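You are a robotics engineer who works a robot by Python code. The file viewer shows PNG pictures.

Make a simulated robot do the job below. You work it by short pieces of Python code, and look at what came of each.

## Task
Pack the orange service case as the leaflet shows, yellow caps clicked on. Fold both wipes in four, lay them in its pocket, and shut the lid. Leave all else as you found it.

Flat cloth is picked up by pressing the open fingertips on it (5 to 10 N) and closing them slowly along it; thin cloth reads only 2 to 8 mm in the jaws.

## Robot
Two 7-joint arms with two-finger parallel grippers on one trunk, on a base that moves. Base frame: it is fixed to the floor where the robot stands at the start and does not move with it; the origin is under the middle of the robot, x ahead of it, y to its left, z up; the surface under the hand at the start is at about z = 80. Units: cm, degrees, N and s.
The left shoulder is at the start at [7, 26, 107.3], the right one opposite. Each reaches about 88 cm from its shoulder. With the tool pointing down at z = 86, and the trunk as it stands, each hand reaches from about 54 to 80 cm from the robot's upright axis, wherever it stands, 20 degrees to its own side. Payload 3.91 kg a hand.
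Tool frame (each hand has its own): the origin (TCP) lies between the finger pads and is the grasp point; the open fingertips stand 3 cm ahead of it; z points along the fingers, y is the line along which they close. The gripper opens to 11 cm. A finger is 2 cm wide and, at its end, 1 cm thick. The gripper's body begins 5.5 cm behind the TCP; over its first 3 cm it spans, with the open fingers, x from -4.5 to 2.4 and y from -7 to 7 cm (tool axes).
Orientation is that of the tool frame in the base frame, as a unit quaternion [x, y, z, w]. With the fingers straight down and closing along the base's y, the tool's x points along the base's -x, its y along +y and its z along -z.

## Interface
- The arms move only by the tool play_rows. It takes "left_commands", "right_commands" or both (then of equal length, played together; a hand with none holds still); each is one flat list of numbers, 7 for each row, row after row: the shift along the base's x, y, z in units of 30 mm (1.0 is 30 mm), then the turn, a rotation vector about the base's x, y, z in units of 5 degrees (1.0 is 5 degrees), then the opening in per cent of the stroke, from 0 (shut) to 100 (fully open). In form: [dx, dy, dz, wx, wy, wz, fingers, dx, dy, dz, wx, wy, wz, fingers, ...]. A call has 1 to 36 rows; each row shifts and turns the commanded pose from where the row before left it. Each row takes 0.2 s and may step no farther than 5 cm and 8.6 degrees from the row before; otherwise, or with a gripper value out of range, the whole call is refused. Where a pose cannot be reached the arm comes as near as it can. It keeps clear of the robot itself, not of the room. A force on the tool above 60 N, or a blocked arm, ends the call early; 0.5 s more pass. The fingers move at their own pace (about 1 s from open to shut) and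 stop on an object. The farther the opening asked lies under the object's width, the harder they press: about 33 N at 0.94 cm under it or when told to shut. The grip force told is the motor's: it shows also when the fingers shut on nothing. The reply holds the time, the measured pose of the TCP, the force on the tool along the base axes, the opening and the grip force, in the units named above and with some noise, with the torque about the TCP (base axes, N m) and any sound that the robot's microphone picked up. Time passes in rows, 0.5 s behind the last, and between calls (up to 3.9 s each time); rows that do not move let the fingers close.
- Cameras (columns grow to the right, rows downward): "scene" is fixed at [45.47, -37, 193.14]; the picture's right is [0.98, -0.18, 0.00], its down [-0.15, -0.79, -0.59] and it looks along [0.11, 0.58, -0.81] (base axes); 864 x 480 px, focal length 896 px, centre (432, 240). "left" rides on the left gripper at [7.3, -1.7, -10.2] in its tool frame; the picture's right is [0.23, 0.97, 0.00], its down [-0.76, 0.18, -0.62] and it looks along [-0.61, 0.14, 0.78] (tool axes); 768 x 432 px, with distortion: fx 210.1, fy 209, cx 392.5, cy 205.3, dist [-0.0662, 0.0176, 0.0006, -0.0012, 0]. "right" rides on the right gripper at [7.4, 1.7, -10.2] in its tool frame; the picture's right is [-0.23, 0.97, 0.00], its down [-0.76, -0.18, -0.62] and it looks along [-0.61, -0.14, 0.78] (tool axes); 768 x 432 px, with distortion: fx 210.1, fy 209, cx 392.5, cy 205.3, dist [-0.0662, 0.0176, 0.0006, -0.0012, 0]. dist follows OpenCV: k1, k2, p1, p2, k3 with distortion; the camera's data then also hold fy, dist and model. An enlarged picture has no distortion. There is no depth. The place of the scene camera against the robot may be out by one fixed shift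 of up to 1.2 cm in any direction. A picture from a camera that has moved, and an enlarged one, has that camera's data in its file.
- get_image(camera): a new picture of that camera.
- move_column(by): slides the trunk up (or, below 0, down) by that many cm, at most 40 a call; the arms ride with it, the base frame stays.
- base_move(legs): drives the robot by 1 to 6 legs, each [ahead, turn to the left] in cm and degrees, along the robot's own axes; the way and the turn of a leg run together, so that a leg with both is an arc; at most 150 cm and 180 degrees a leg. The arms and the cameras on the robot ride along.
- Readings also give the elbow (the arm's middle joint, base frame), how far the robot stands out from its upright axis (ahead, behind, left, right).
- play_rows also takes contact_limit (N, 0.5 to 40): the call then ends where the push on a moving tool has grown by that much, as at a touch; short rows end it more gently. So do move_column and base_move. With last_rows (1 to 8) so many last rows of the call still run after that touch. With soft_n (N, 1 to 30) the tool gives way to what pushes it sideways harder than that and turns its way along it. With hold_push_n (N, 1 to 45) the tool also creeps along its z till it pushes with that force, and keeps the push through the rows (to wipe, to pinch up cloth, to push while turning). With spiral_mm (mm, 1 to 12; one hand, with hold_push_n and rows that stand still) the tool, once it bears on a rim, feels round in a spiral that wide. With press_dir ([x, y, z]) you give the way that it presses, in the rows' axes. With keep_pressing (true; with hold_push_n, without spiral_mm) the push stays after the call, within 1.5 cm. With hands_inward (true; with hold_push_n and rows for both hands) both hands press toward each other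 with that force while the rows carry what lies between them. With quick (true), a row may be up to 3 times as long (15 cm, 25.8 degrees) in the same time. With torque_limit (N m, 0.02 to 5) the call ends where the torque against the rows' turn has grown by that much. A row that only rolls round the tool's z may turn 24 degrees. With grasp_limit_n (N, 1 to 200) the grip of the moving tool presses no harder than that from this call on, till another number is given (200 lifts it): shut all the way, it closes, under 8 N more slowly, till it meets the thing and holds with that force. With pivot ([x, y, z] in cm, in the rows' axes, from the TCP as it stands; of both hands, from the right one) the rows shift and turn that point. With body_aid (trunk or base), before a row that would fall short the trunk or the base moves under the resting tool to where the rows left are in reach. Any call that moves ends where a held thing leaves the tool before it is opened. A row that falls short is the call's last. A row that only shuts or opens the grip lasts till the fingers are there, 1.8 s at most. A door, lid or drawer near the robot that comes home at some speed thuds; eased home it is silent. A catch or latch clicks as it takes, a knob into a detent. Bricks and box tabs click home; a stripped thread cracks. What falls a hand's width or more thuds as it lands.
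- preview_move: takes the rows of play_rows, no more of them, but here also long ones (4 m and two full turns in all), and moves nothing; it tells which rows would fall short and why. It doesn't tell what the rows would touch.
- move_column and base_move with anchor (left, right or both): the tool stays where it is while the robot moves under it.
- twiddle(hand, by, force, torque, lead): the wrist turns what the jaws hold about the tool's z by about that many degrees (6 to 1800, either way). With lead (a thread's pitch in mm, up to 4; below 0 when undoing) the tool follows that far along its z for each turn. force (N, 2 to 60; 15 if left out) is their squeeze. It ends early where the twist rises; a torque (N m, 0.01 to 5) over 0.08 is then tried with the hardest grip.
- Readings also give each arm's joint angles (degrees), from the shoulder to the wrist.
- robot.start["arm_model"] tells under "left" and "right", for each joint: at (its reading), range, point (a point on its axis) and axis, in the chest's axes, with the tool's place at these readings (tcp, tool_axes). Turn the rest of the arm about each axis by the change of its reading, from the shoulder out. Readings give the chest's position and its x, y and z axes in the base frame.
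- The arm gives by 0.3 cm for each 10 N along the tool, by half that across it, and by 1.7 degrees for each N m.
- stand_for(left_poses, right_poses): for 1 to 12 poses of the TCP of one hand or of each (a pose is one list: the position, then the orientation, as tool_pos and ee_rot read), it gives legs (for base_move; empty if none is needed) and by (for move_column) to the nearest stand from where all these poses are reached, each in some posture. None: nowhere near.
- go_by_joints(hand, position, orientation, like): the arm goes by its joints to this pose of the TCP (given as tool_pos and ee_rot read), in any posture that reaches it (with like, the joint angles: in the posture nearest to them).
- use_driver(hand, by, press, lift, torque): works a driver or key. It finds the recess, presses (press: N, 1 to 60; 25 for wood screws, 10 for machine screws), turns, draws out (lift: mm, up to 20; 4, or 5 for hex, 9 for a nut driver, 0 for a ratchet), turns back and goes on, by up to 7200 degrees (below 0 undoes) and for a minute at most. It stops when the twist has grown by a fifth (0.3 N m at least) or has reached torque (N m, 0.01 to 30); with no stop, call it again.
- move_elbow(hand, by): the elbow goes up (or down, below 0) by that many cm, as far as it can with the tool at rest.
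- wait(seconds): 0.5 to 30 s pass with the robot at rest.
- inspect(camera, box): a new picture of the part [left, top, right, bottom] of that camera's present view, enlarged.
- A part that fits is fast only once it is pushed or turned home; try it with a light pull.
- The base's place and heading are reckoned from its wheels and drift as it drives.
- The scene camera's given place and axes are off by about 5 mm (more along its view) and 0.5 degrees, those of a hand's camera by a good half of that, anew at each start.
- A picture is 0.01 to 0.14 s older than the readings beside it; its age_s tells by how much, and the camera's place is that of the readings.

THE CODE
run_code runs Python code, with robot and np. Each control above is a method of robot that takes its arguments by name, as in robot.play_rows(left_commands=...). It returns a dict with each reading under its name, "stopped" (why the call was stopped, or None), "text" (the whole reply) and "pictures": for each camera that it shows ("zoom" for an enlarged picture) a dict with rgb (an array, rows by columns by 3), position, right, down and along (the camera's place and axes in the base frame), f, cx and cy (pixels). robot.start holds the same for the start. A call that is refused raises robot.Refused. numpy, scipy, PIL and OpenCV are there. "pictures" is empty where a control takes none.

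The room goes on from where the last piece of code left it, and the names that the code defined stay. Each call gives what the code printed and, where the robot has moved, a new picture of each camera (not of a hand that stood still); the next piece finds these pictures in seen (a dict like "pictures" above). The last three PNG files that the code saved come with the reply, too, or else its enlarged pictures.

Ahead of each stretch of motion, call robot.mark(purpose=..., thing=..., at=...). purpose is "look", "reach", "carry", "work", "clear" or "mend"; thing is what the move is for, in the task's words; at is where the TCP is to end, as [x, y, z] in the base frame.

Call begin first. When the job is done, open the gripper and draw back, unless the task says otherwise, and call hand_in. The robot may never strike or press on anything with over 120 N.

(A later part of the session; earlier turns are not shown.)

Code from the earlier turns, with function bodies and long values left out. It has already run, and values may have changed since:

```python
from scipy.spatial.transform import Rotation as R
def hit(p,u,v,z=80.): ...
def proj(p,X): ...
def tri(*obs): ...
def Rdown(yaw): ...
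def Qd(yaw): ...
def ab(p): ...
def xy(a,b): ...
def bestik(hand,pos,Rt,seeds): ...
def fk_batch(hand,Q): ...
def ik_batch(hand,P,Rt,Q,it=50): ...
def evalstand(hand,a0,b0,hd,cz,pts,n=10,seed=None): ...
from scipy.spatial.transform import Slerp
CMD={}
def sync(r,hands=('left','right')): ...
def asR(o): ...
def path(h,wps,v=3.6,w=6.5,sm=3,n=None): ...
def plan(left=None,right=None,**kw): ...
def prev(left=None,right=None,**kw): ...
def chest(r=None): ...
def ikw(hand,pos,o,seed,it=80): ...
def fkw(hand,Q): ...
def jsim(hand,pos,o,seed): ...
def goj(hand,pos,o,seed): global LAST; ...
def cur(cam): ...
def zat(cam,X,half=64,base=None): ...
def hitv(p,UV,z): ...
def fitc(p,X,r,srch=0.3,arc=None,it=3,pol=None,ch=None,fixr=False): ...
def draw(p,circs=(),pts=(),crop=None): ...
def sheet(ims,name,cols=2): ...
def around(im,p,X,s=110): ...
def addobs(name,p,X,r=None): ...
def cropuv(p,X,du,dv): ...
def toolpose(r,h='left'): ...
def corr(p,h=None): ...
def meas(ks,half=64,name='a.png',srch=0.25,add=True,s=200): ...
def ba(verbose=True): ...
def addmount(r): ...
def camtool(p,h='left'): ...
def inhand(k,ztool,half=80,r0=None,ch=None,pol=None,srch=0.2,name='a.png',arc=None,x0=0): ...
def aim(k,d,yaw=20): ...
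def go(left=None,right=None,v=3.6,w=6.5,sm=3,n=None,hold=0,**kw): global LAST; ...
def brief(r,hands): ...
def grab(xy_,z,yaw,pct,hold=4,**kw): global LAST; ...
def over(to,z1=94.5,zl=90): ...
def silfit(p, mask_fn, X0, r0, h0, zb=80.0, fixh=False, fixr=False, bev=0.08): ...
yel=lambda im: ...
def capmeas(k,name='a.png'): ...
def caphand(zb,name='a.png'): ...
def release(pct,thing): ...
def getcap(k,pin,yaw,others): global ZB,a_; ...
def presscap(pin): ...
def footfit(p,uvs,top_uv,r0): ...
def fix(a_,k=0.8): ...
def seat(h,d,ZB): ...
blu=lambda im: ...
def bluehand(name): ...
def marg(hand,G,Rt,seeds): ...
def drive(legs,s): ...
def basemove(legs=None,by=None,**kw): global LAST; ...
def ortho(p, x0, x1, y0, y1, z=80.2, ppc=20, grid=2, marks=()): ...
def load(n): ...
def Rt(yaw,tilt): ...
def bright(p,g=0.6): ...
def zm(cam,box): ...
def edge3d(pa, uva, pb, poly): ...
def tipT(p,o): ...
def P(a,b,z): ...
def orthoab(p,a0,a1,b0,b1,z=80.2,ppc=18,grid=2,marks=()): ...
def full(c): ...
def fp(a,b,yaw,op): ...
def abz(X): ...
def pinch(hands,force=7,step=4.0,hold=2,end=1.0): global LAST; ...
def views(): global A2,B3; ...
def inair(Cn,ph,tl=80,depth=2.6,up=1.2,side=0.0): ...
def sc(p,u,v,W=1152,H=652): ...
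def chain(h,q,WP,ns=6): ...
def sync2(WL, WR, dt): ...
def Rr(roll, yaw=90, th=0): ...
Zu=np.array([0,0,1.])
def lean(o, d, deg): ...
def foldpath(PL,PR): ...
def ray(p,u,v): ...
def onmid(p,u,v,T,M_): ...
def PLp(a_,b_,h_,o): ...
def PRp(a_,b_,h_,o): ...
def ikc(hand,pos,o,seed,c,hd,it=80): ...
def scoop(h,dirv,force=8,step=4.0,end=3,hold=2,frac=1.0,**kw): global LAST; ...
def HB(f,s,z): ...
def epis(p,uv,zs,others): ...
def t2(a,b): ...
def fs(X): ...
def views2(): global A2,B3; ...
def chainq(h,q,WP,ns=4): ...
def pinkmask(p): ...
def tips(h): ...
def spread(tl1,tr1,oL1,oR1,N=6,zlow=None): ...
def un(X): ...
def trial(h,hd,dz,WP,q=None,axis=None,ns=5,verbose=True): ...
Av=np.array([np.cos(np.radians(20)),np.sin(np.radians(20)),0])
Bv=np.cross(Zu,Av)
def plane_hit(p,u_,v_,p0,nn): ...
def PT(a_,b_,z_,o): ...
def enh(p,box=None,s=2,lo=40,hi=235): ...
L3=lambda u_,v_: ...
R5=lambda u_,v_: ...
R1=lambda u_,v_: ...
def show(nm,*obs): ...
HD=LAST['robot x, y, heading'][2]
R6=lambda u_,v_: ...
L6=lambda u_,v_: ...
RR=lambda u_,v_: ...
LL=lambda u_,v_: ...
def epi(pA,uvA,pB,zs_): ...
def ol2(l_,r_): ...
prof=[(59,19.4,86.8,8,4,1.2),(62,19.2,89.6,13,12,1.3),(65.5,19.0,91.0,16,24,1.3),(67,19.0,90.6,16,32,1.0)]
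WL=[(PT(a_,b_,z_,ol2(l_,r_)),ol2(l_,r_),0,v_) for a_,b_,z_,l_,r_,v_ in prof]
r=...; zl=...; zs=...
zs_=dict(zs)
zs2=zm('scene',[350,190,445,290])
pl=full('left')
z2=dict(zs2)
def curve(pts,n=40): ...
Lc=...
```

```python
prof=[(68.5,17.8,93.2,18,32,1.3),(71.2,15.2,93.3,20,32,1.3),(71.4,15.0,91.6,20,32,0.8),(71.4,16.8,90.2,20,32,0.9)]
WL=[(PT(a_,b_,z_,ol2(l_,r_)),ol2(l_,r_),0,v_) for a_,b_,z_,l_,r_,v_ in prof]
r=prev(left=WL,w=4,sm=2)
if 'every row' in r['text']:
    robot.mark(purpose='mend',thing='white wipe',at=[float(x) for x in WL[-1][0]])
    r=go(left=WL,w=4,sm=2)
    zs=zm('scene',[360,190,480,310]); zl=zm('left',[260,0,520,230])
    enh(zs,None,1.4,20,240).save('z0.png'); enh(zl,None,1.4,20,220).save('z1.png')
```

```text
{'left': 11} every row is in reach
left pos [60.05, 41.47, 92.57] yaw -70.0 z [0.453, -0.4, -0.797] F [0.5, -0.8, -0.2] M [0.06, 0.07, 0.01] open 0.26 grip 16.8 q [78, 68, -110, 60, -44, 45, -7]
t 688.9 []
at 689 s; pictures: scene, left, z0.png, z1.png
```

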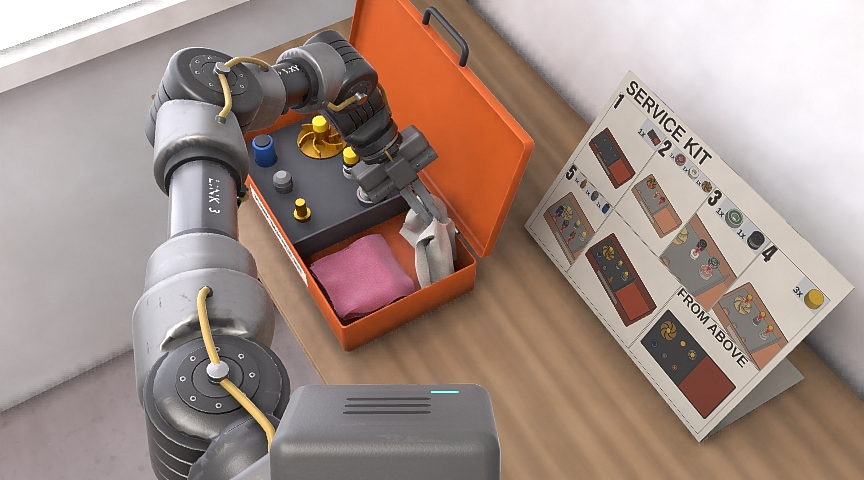

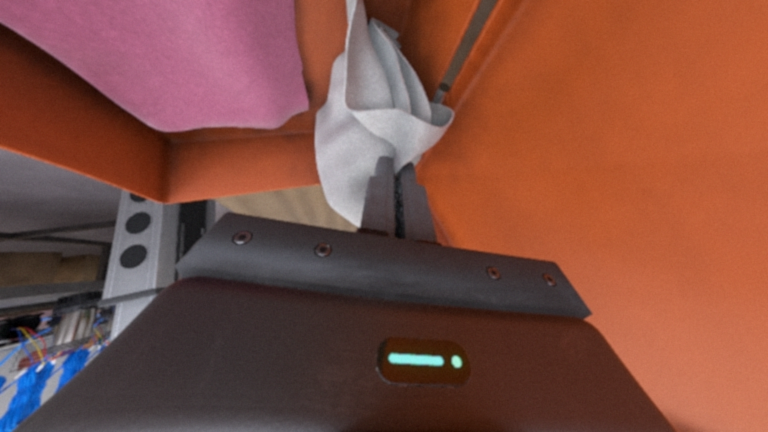

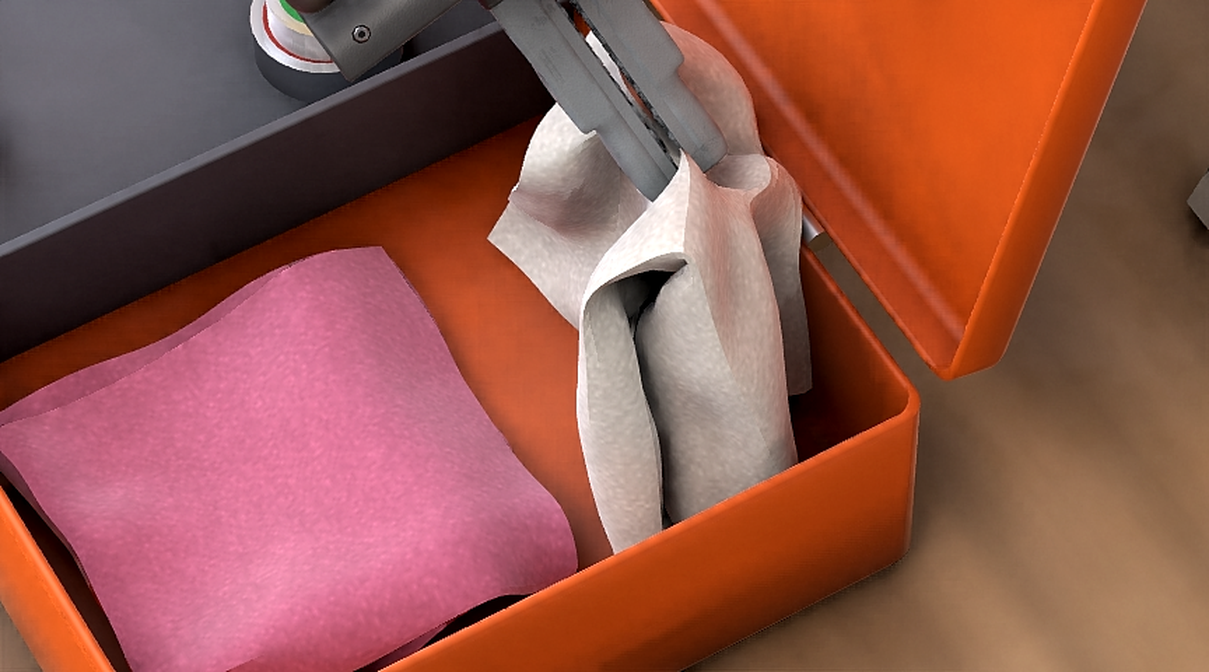

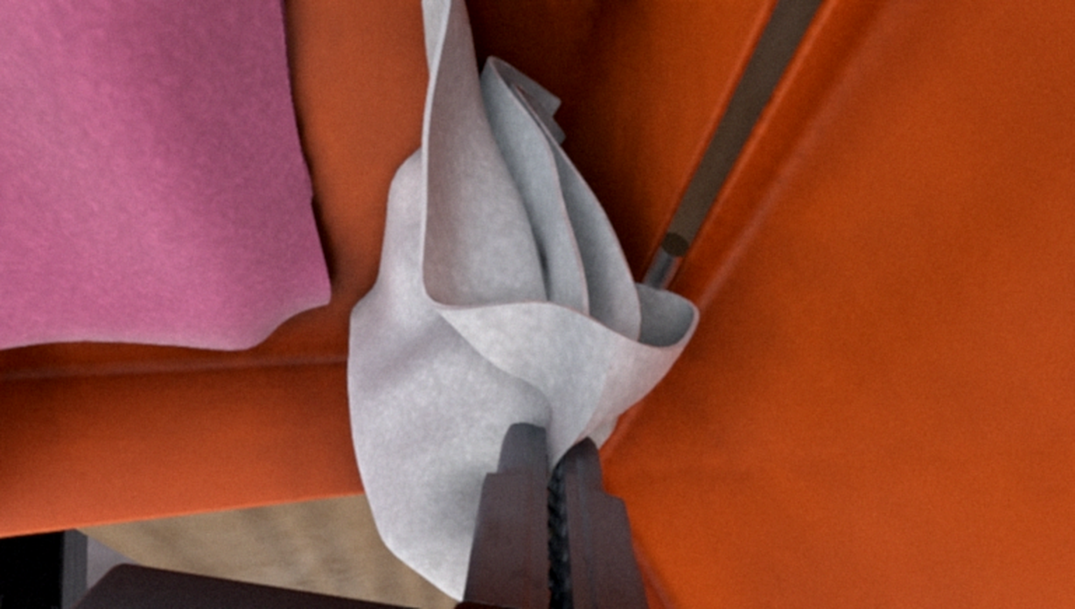

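```python
prof=[(68,17.6,90.0,20,32,1.1),(64.5,18.2,89.4,20,30,1.2),(61.5,18.4,88.0,16,26,1.2),(59.2,18.4,86.1,11,22,1.1),(58.0,18.4,84.2,8,20,0.8)]
WL=[(PT(a_,b_,z_,ol2(l_,r_)),ol2(l_,r_),0,v_) for a_,b_,z_,l_,r_,v_ in prof]
r=prev(left=WL,w=4,sm=2)
if 'every row' in r['text']:
    robot.mark(purpose='mend',thing='white wipe',at=[float(x) for x in WL[-1][0]])
    r=go(left=WL,w=4,sm=2)
    zs=zm('scene',[310,210,450,330]); zl=zm('left',[310,0,580,220]); pl=full('left')
    enh(zs,None,1.3,20,240).save('z0.png'); enh(zl,None,1.6,20,220).save('z1.png'); orthoab(pl,48,78,6,32,z=82.5,ppc=22).save('o0.png')
```

```text
{'left': 15} every row is in reach
left pos [47.53, 38.03, 87.0] yaw -69.9 z [0.24, -0.279, -0.93] F [0.5, -0.5, -0.1] M [0.05, 0.02, -0.01] open 0.3 grip 17.4 q [75, 79, -114, 80, -44, 24, -3]
t 692.3 []
at 692 s; pictures: scene, left, z0.png, z1.png, o0.png
```

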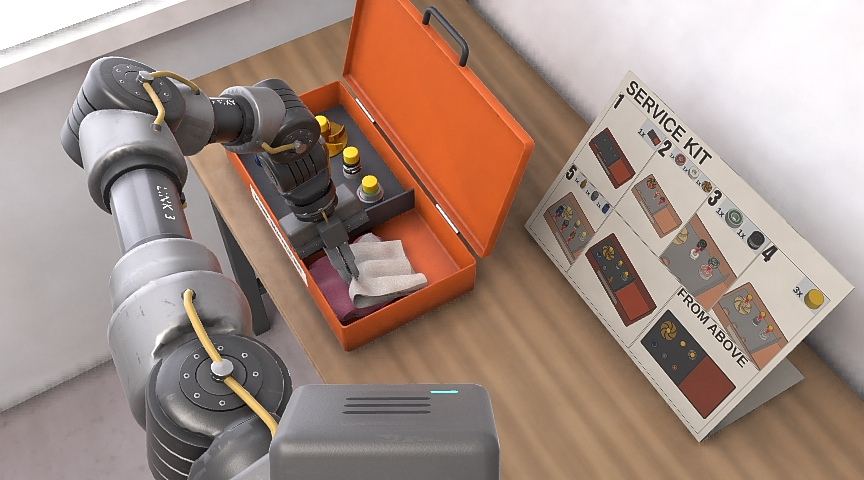

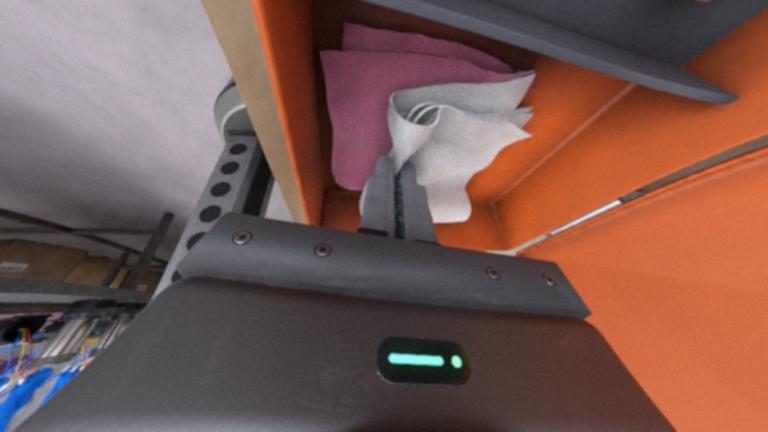

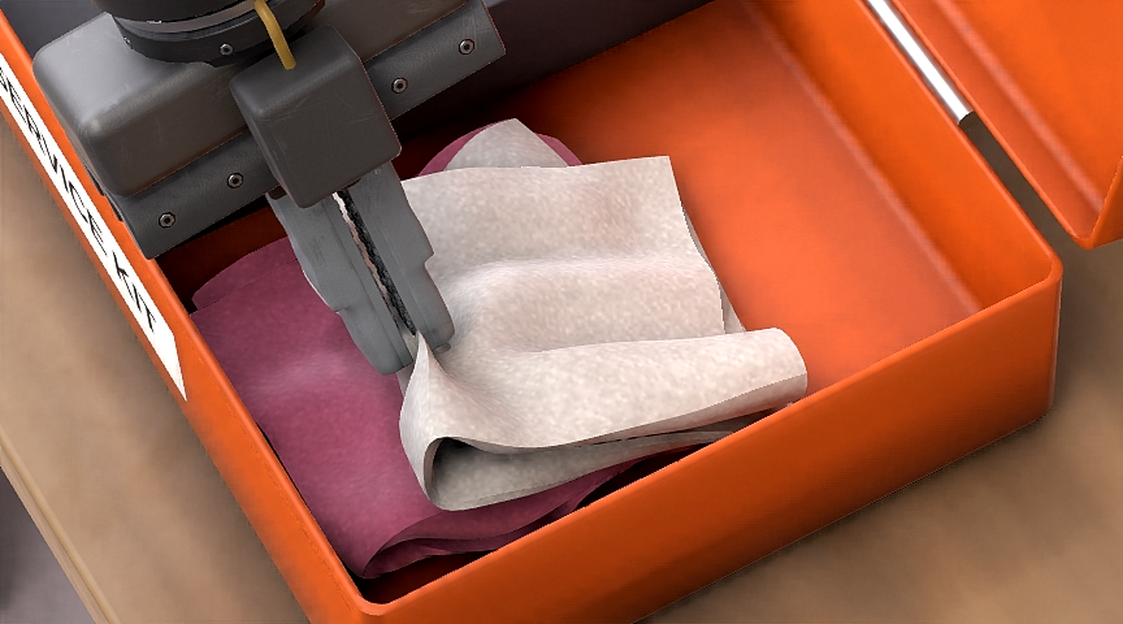

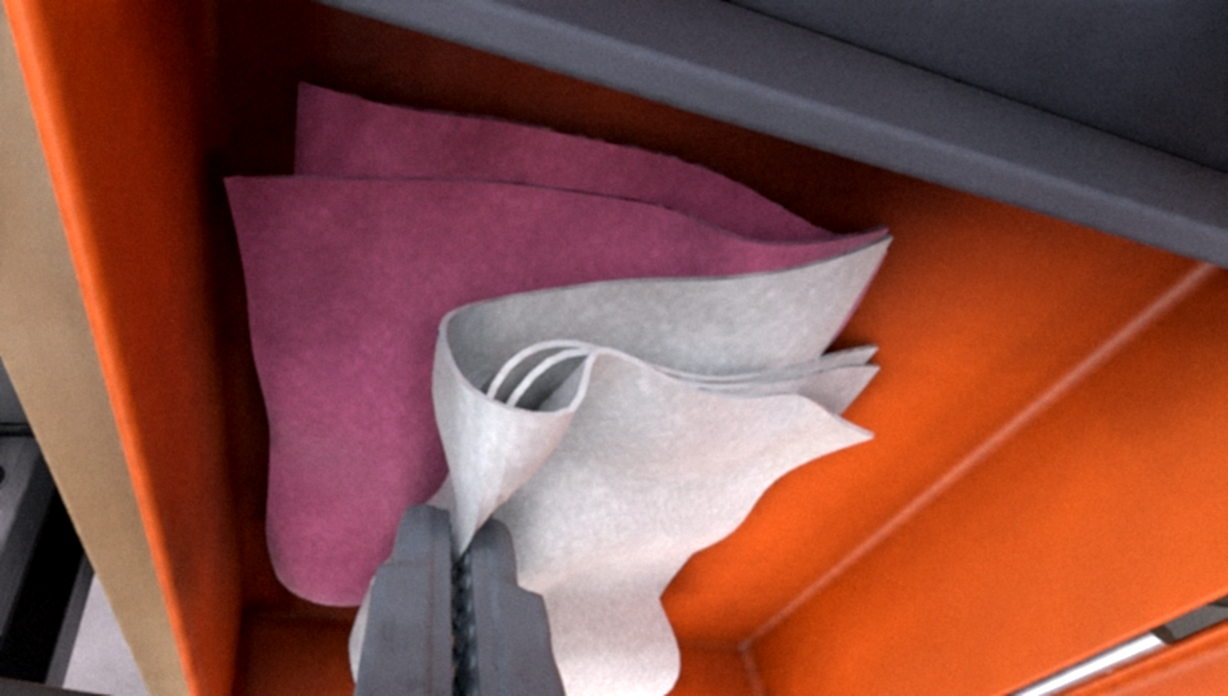

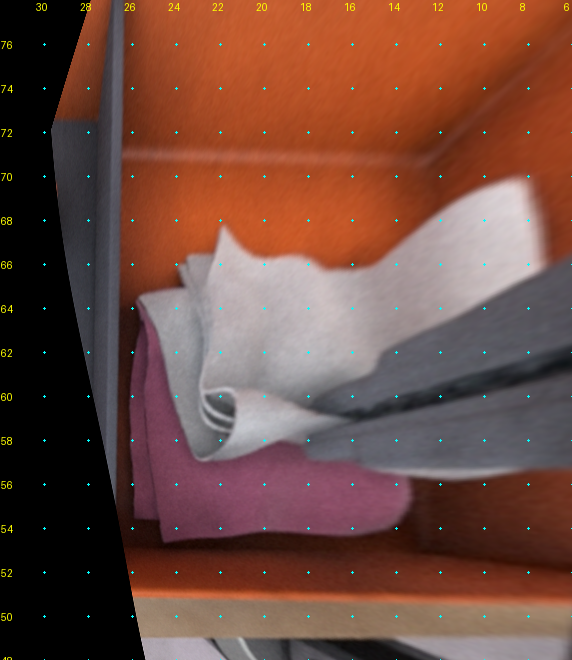

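```python
prof=[(57.2,18.6,84.2,7,19,22,0.25),(57.0,18.8,86.0,4,15,24,0.9),(57.5,19,91,0,6,26,1.8),(60,19,96,0,0,28,2.6)]
WL=[(PT(a_,b_,z_,ol2(l_,r_) if l_ else (lean(-70,Bv,r_) if r_ else asR(-70))),ol2(l_,r_) if l_ else (lean(-70,Bv,r_) if r_ else asR(-70)),g_,v_) for a_,b_,z_,l_,r_,g_,v_ in prof]
r=prev(left=WL,w=4,sm=2)
if 'every row' in r['text']:
    robot.mark(purpose='clear',thing='white wipe',at=[float(x) for x in WL[-1][0]])
    r=go(left=WL,w=4,sm=2)
    zs=zm('scene',[300,215,450,335]); zl=zm('left',[300,20,530,200]); pl=full('left')
    enh(zs,None,1.3,20,240).save('z0.png'); enh(zl,None,1.6,20,220).save('z1.png'); orthoab(pl,48,78,6,32,z=82.5,ppc=22).save('o0.png')
```

```text
{'left': 12} every row is in reach
left pos [49.95, 38.5, 99.03] yaw -69.9 z [-0.001, -0.002, -1.0] F [0.0, -0.6, -0.1] M [0.07, 0.01, 0.0] open 2.9 grip 0.0 q [98, 79, -110, 97, -78, 0, 11]
t 695.3 []
at 695 s; pictures: scene, left, z0.png, z1.png, o0.png
```

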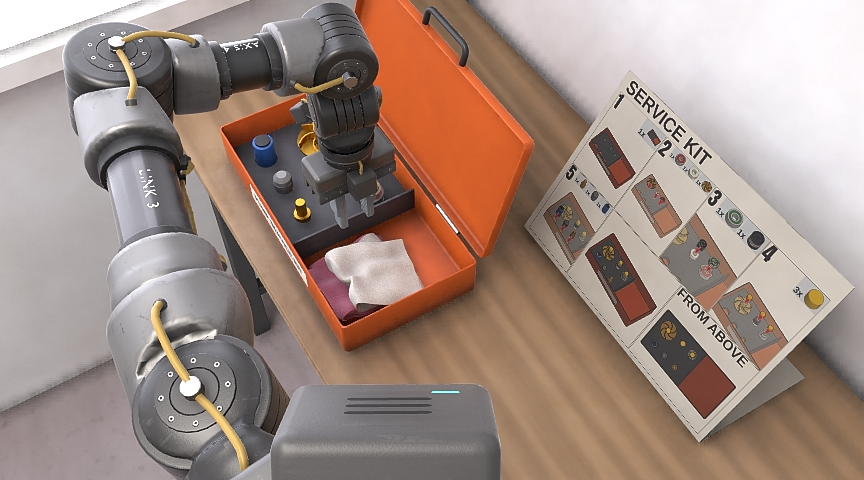

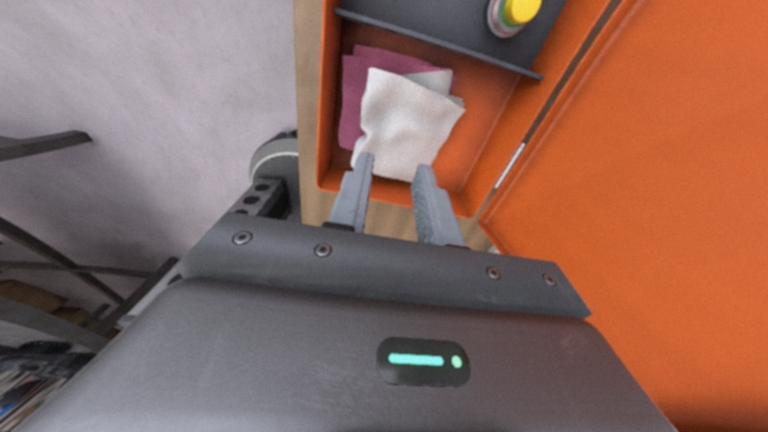

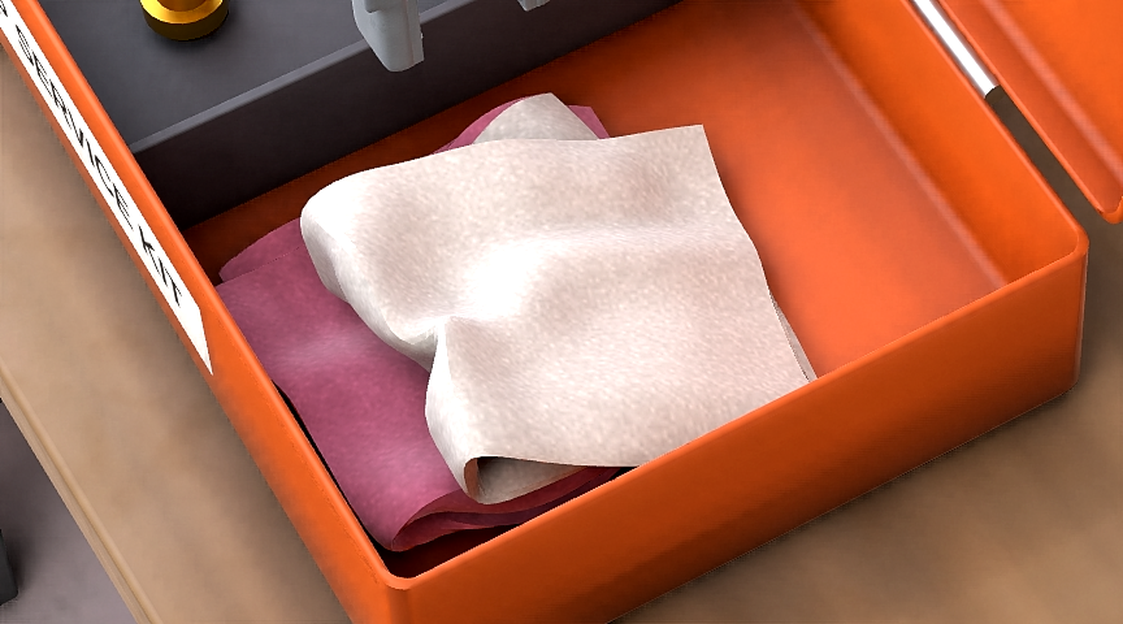

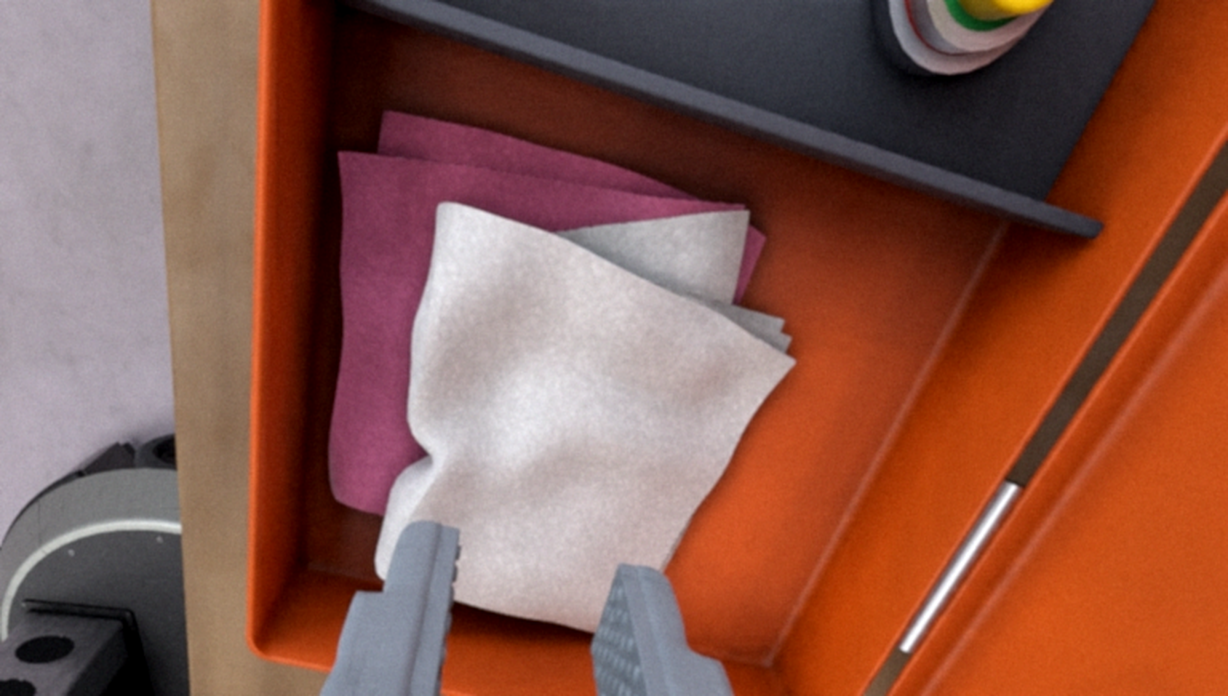

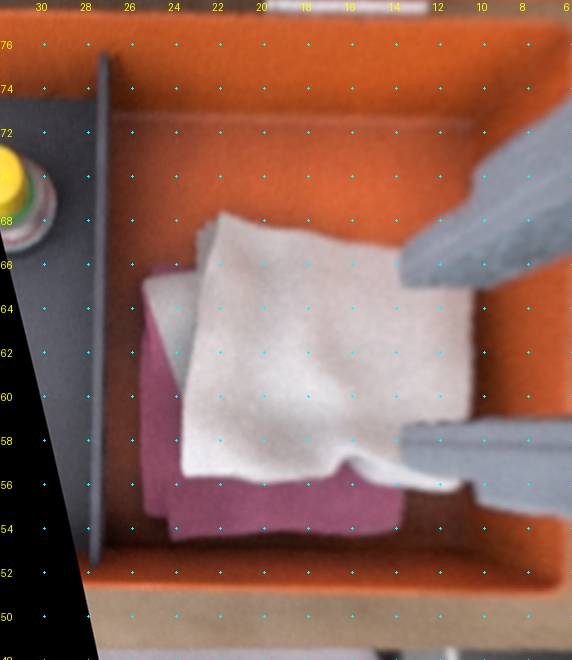

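```python
zs_=dict(zs); zs_['position']=np.array(zs['position'])+0.6*Av-0.3*Bv
S=lambda u_,v_:(zs_,u_/1.3,v_/1.3); Lz=lambda u_,v_:(zl,u_/1.6,v_/1.6)
cB=show('B outer',S(703,125),Lz(795,360)); cF=show('F outer',S(551,93),Lz(748,210)); print(np.linalg.norm(cB-cF))
show('pink low',S(591,106),Lz(765,237))
show('fold far end',S(303,212),Lz(440,204)); show('dent',S(447,318),Lz(435,458)); show('pink front',S(217,287),Lz(339,152)); show('pink front inner',S(220,272),Lz(385,112))
show('fold near end',S(470,462),Lz(378,572))
for uv in ((783,320),(790,337)): print([np.round(ab(hit(*Lz(*uv),z_)),1) for z_ in (80.7,81.5,82.3)])
```

```text
B outer [68.4 21.9] 82.2 [0.12 0.12]
F outer [65.3 25.5] 81.9 [0.18 0.18]
4.726690713787135
pink low [66.3 24.9] 81.3 [0.16 0.16]
fold far end [56.4 23.8] 84.0 [0.18 0.18]
dent [57.6 17.4] 85.8 [0.04 0.04]
pink front [53.4 24.1] 82.0 [0.01 0.01]
pink front inner [54.2 25.4] 80.6 [0.24 0.24]
fold near end [56.2 13. ] 85.6 [0.1 0.1]
[array([68.2, 22.8]), array([67.9, 22.9]), array([67.6, 23. ])]
[array([68.6, 22.3]), array([68.3, 22.4]), array([68. , 22.6])]
at 695 s; pictures: none, as the robot has not moved
```

```python
o=asR(-70)
WL=[(PT(66.2,19.6,87,o),o,2,2.6),(PT(67.0,19.8,83.5,o),o,2,1.6),(PT(67.0,19.8,81.35,o),o,2,0.9)]
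r=prev(left=WL,sm=2)
if 'every row' in r['text']:
    robot.mark(purpose='work',thing='white wipe',at=[float(x) for x in PT(66.4,22.1,80.9,o)])
    r=go(left=WL,sm=2)
    d=(-0.6*Av+2.3*Bv)/7/3
    rows=[[0,0,0,0,0,0,2]]*4+[[*d,0,0,0,2]]*7
    r=robot.play_rows(left_commands=[float(x) for row in rows for x in row],hold_push_n=3); LAST=r; sync(r,['left']); brief(r,['left'])
    zs=zm('scene',[300,215,450,335]); zl=zm('left',[200,30,500,250]); pl=full('left')
    enh(zs,None,1.3,20,240).save('z0.png'); enh(zl,None,1.6,20,220).save('z1.png'); orthoab(pl,48,78,6,32,z=82,ppc=22).save('o0.png')
```

```text
{'left': 10} every row is in reach
left pos [56.21, 41.62, 84.34] yaw -70.0 z [-0.004, 0.001, -1.0] F [0.4, -0.8, 0.5] M [0.08, 0.05, 0.0] open 0.2 grip 0.0 q [76, 61, -112, 69, -55, 5, 5]
t 698.0 []
left pos [54.98, 43.5, 84.15] yaw -70.0 z [-0.002, -0.003, -1.0] F [1.7, -2.3, 3.2] M [0.06, 0.06, 0.02] open 0.17 grip 0.0 q [75, 61, -113, 64, -54, 8, 1]
t 700.7 []
at 701 s; pictures: scene, left, z0.png, z1.png, o0.png
```

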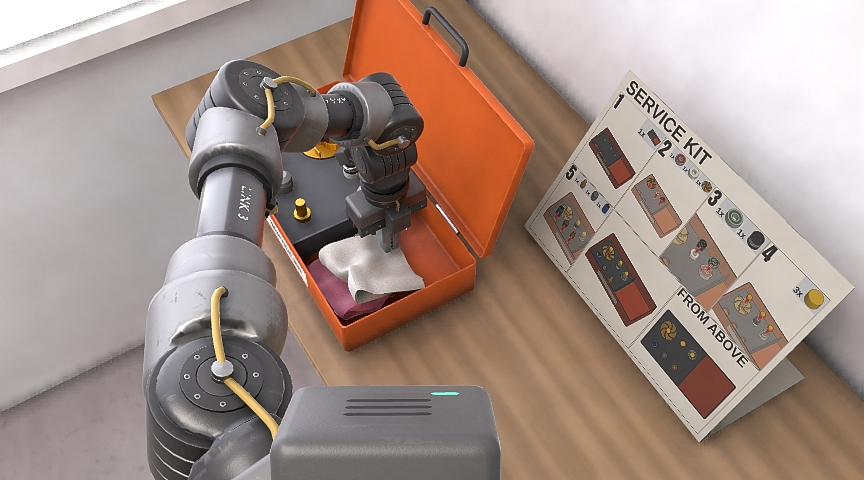

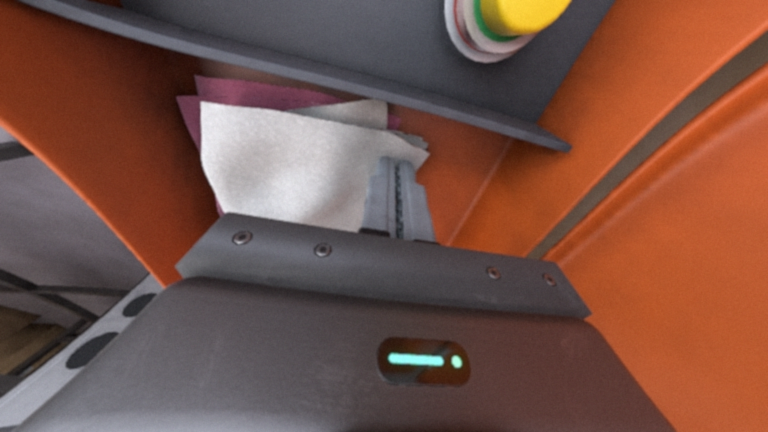

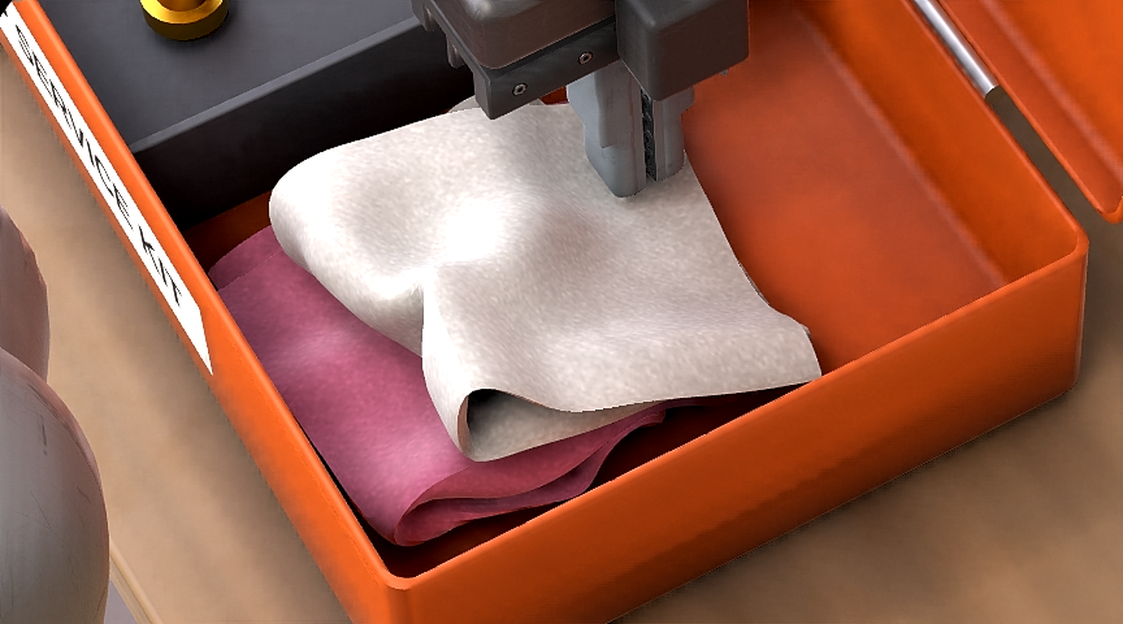

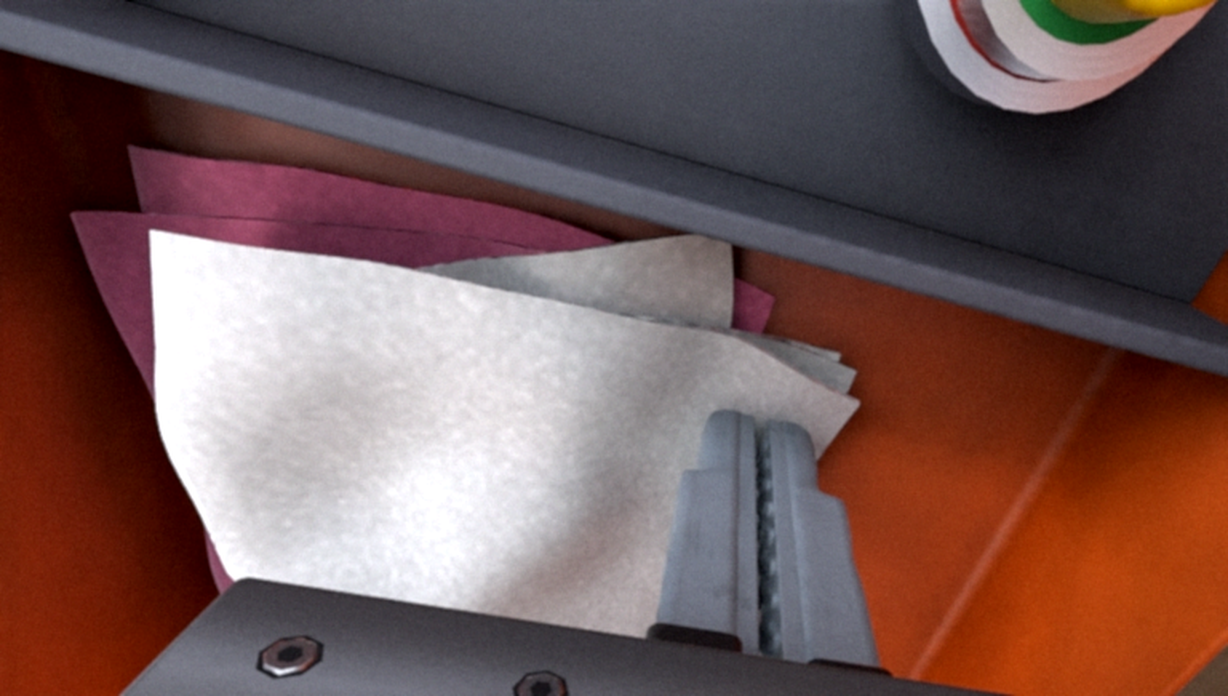

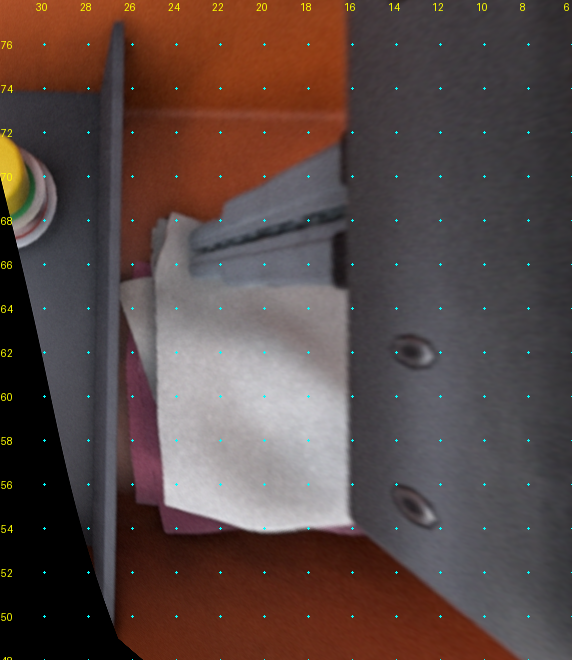

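```python
o=asR(-70)
WL=[(PT(66.4,22.1,84,o),o,2,1.2),(PT(65.5,21,97,o),o,20,3.0)]
robot.mark(purpose='clear',thing='white wipe',at=[float(x) for x in WL[-1][0]])
r=go(left=WL,sm=2)
zs=zm('scene',[300,215,450,335]); zl=zm('left',[240,40,480,220]); pl=full('left')
enh(zs,None,1.3,20,240).save('z0.png'); enh(zl,None,1.6,20,220).save('z1.png'); orthoab(pl,48,78,6,32,z=82.5,ppc=22).save('o0.png')
```

```text
left pos [54.31, 42.15, 99.86] yaw -70.0 z [-0.0, 0.003, -1.0] F [0.5, -0.6, -0.1] M [0.08, 0.08, 0.0] open 2.28 grip 0.0 q [99, 71, -112, 83, -77, 4, 6]
t 703.0 []
at 703 s; pictures: scene, left, z0.png, z1.png, o0.png
```

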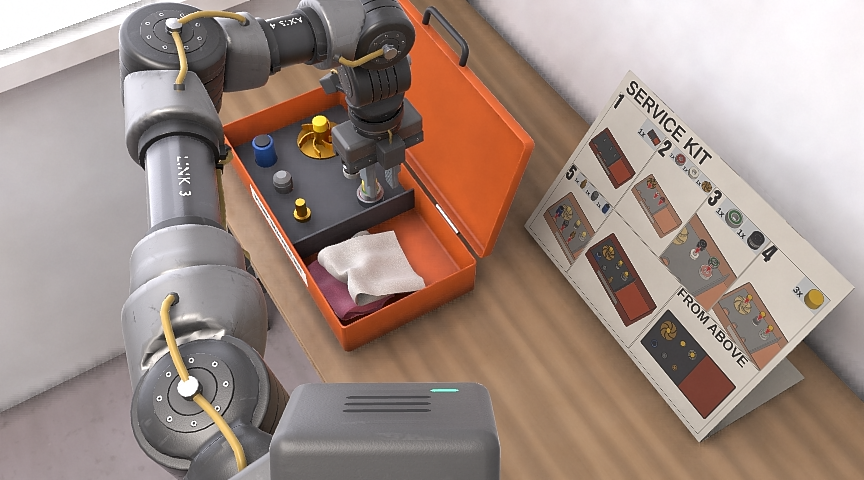

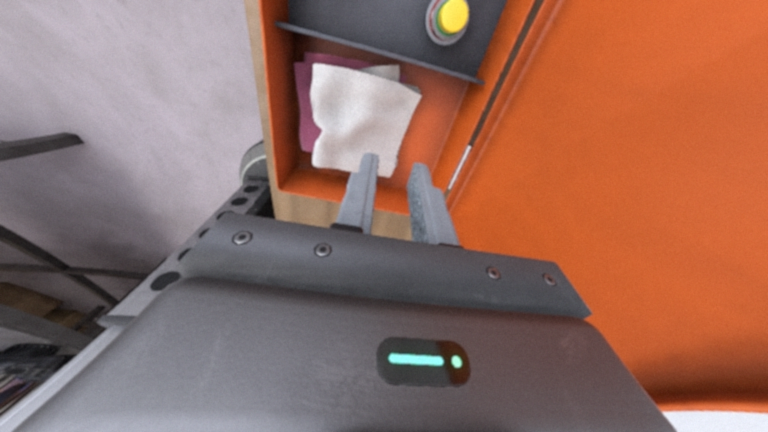

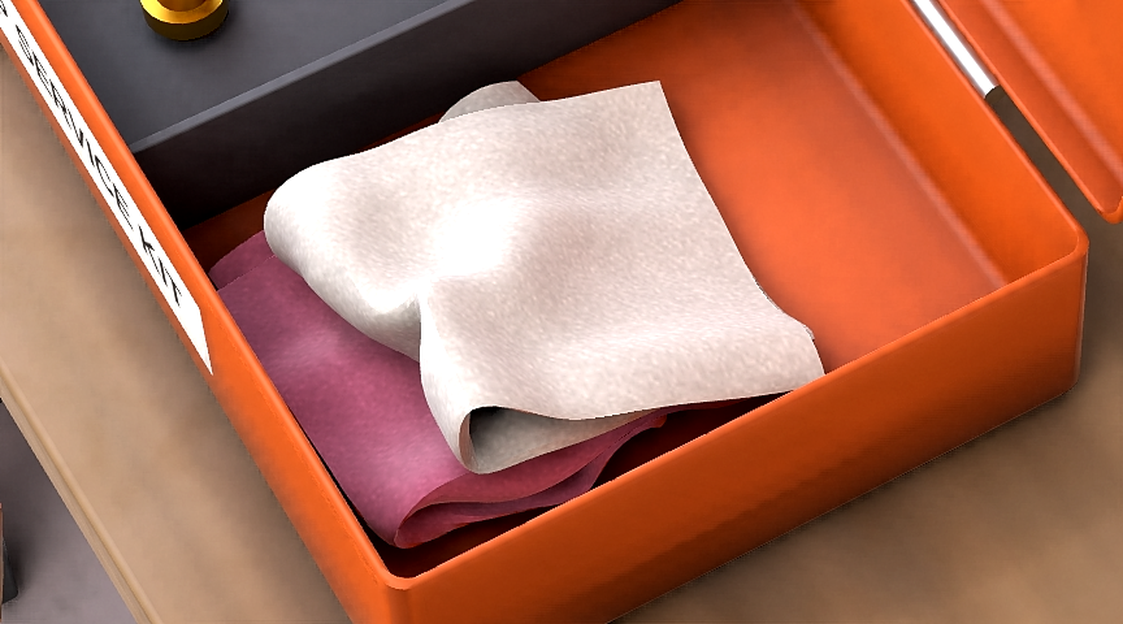

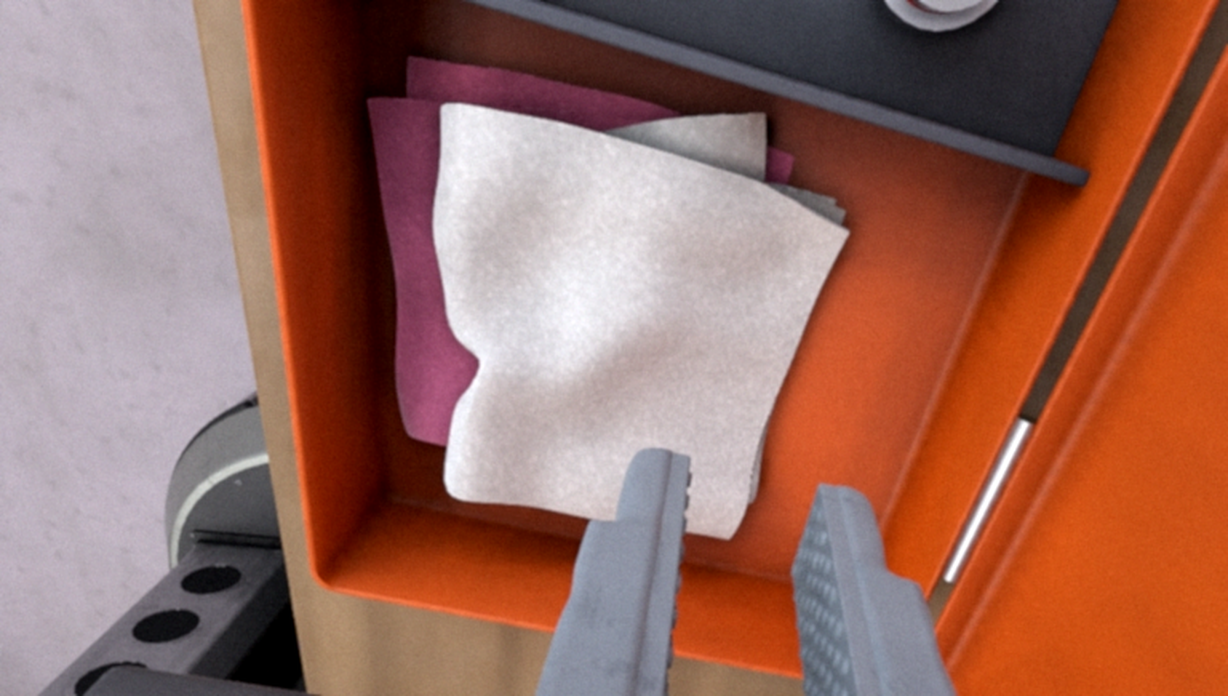

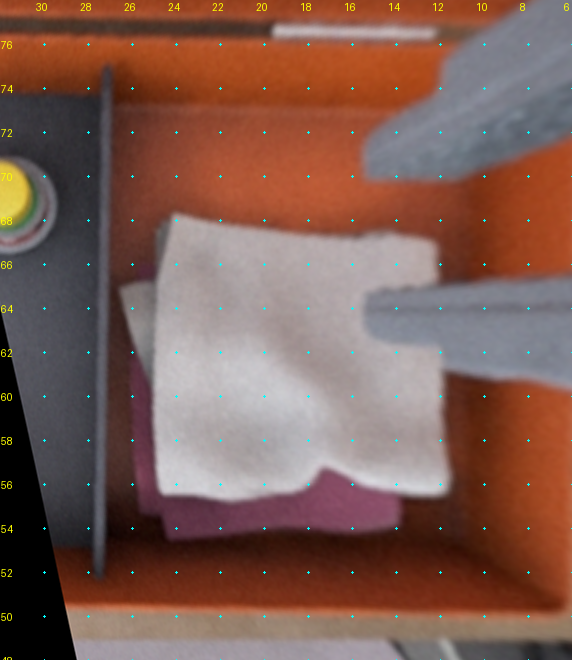

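```python
zs_=dict(zs); zs_['position']=np.array(zs['position'])+0.6*Av-0.3*Bv
cB=show('B outer',S(659,81),Lz(849,232)); cF=show('F outer',S(517,81),Lz(766,113)); print(np.linalg.norm(cB-cF))
show('fold far end',S(266,205),Lz(441,105)); show('dent',S(420,297),Lz(480,360)); show('fold near end',S(470,412),Lz(452,495)); show('crease back',S(822,372),Lz(730,540))
zh=zm('scene',[395,0,500,85]); bright(zh,0.9).save('z0.png')
zl2=zm('left',[400,0,640,230]); bright(zl2,0.8).save('z1.png')
zs3=zm('scene',[400,110,550,280]); bright(zs3,0.9).save('z2.png')
```

```text
B outer [68.2 24.1] 82.1 [0.21 0.21]
F outer [64.8 26.6] 81.5 [0.26 0.26]
4.290837440118919
fold far end [55.8 24.9] 83.5 [0.21 0.21]
dent [57.5 18.6] 85.5 [0.11 0.11]
fold near end [56.8 14. ] 86.3 [0.16 0.16]
crease back [66.9 12.3] 82.8 [0.15 0.15]
at 703 s; pictures: z0.png, z1.png, z2.png
```

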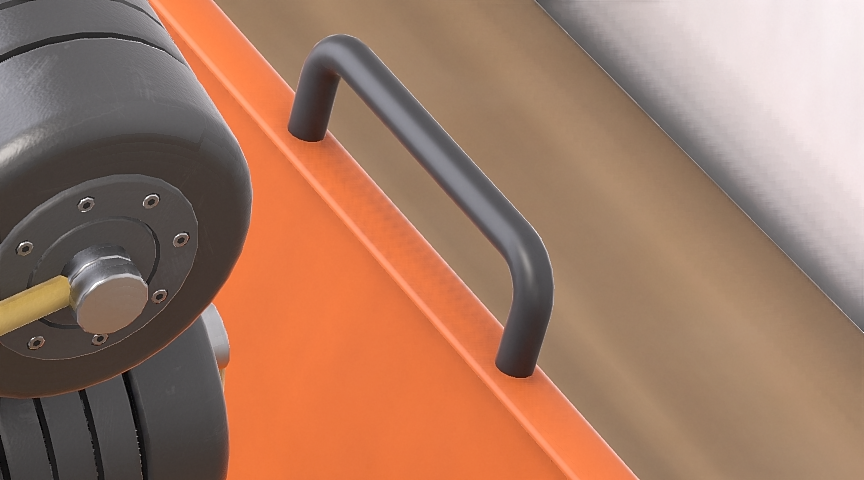

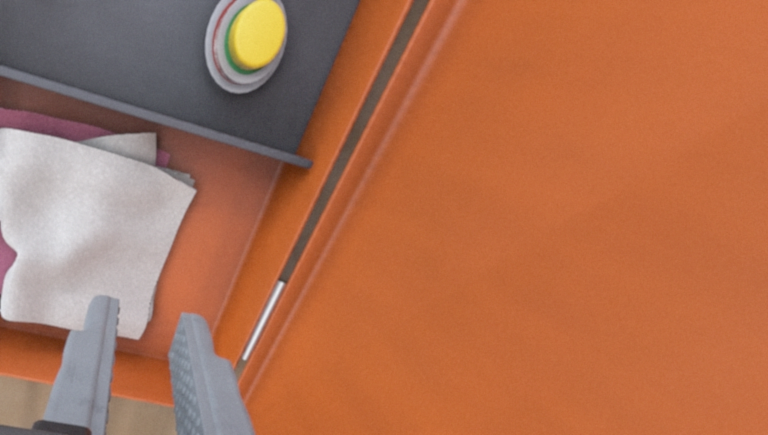

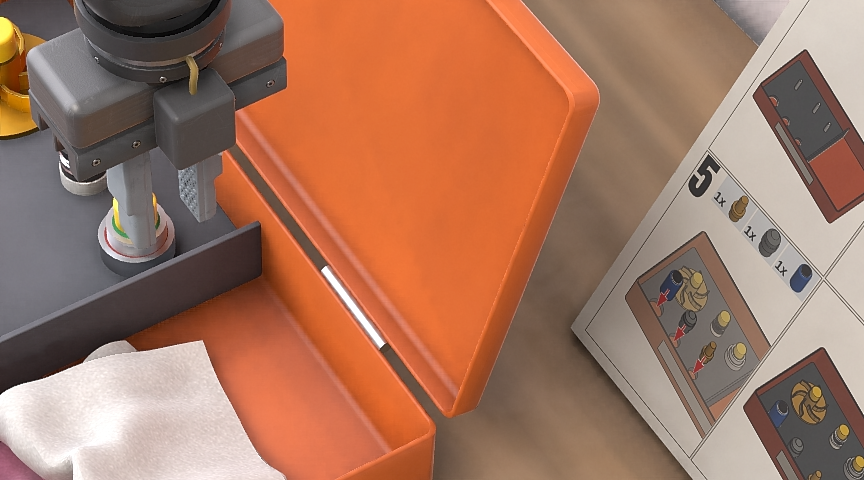

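```python
oh=lean(-70,-Av,6)
WL=[(PT(68,25,108,o),o,26),(PT(72.5,29,115.5,oh),oh,30),(PT(80.5,31,116.5,oh),oh,32,2.6)]
r=prev(left=WL)
if 'every row' in r['text']:
    robot.mark(purpose='reach',thing='lid',at=[float(x) for x in WL[-1][0]])
    r=go(left=WL)
    pl=full('left'); ps=full('scene')
    zl=zm('left',[300,60,520,240]); enh(zl,None,1.5,10,220).save('z1.png')
    zs=zm('scene',[200,60,500,360]); bright(zs,1).save('z0.png')
```

```text
{'left': 12} left hand would fall short: row 9, 10, 11, 12 (row 9: joint 3, 5 at its end (1 is at the shoulder); short by 1.6 cm and 0.0 degrees; another posture of the arm reaches the last pose; with body_aid the robot looks for a place from which the rows are in reach)
at 703 s; pictures: scene
```

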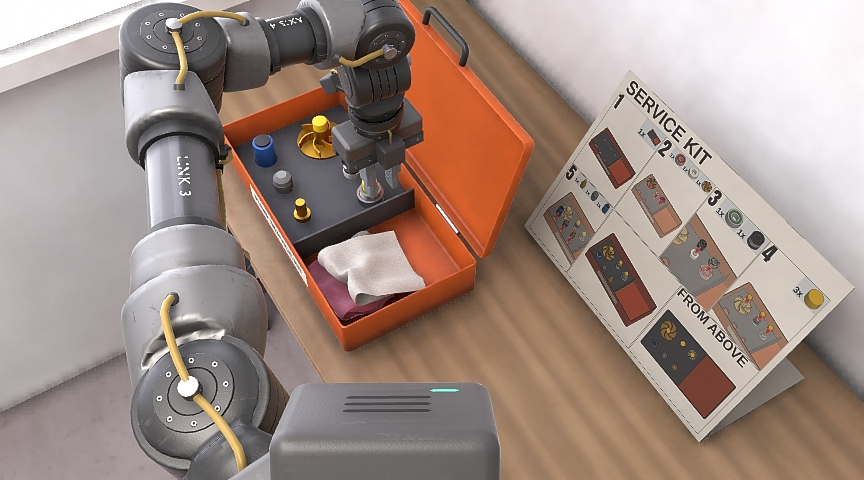

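```python
def olr(l_,r_):
    return R.from_rotvec(np.radians(l_)*np.cross(Zu,-Av))*R.from_rotvec(np.radians(r_)*np.cross(Zu,Bv))*asR(-70)
HA,HZ,RB=74.2,87.7,24.8
def bar(phi,b_=31): return P(HA+RB*np.sin(np.radians(phi)),b_,HZ+RB*np.cos(np.radians(phi)))
def evalplan(l0,l1,r0,r1,dz,hd=HD,verbose=False):
    c0,_=chest(); ax=np.array([*LAST['robot x, y, heading'][:2],0]); Rz=R.from_euler('z',hd-HD,degrees=True); c=ax+Rz.apply(c0-ax)+Zu*dz
    q=np.array(LAST['left_joint angles'],float); WP=[]
    o0=olr(l0,r0); z0=o0.as_matrix()[:,2]
    WP=[(PT(68,25,108,olr(l0/2,r0/2)),olr(l0/2,r0/2)),(tipT(bar(18)-5*z0-4*Av,o0),o0),(tipT(bar(18)-4*z0,o0),o0),(tipT(bar(18)+z0,o0),o0)]
    for s in np.linspace(0,1,8)[1:]:
        o=olr(l0+(l1-l0)*s,r0+(r1-r0)*s); WP.append((tipT(bar(18-105*s)+o.as_matrix()[:,2],o),o))
    WP.append((WP[-1][0]-6*o.as_matrix()[:,2],o))
    p0=ax+Rz.apply(CMD['left'][0]-ax)+Zu*dz; R0=Rz*CMD['left'][1]; we=0; wm=99
    for p,o in WP:
        sl=Slerp([0,1],R.concatenate([R0,o]))
        for s in (0.5,1):
            q,e,m=ikc('left',p0+(p-p0)*s,sl(s),q,c,hd,it=40); we=max(we,e); wm=min(wm,m)
        p0,R0=p,o
        if verbose: print(np.round(ab(p),1),round(p[2],1),np.round(q).astype(int).tolist(),round(float(e),2),round(float(m),1))
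    return round(float(we),2),round(float(wm),1)
for dz in (0,8):
  for l0 in (0,12):
    for r0,r1 in ((-10,0),(-25,-10),(-25,-25)):
        print(dz,l0,r0,r1,[(l1,evalplan(l0,l1,r0,r1,dz)) for l1 in (55,75)])
```

```text
0 0 -10 0 [(55, (26.31, 0.0)), (75, (26.31, 0.0))]
0 0 -25 -10 [(55, (1.06, 0.0)), (75, (1.06, 0.0))]
0 0 -25 -25 [(55, (1.06, 0.0)), (75, (1.06, 0.0))]
0 12 -10 0 [(55, (0.0, 5.6)), (75, (0.0, 5.6))]
0 12 -25 -10 [(55, (0.0, 5.0)), (75, (0.0, 5.0))]
0 12 -25 -25 [(55, (0.0, 5.0)), (75, (0.0, 5.0))]
8 0 -10 0 [(55, (17.89, 0.0)), (75, (17.89, 0.0))]
8 0 -25 -10 [(55, (0.0, 7.6)), (75, (0.0, 7.6))]
8 0 -25 -25 [(55, (0.0, 7.6)), (75, (0.0, 7.6))]
8 12 -10 0 [(55, (0.0, 12.7)), (75, (0.0, 12.7))]
8 12 -25 -10 [(55, (0.0, 12.3)), (75, (0.0, 12.3))]
8 12 -25 -25 [(55, (0.0, 12.3)), (75, (0.0, 12.3))]
at 703 s; pictures: none, as the robot has not moved
```

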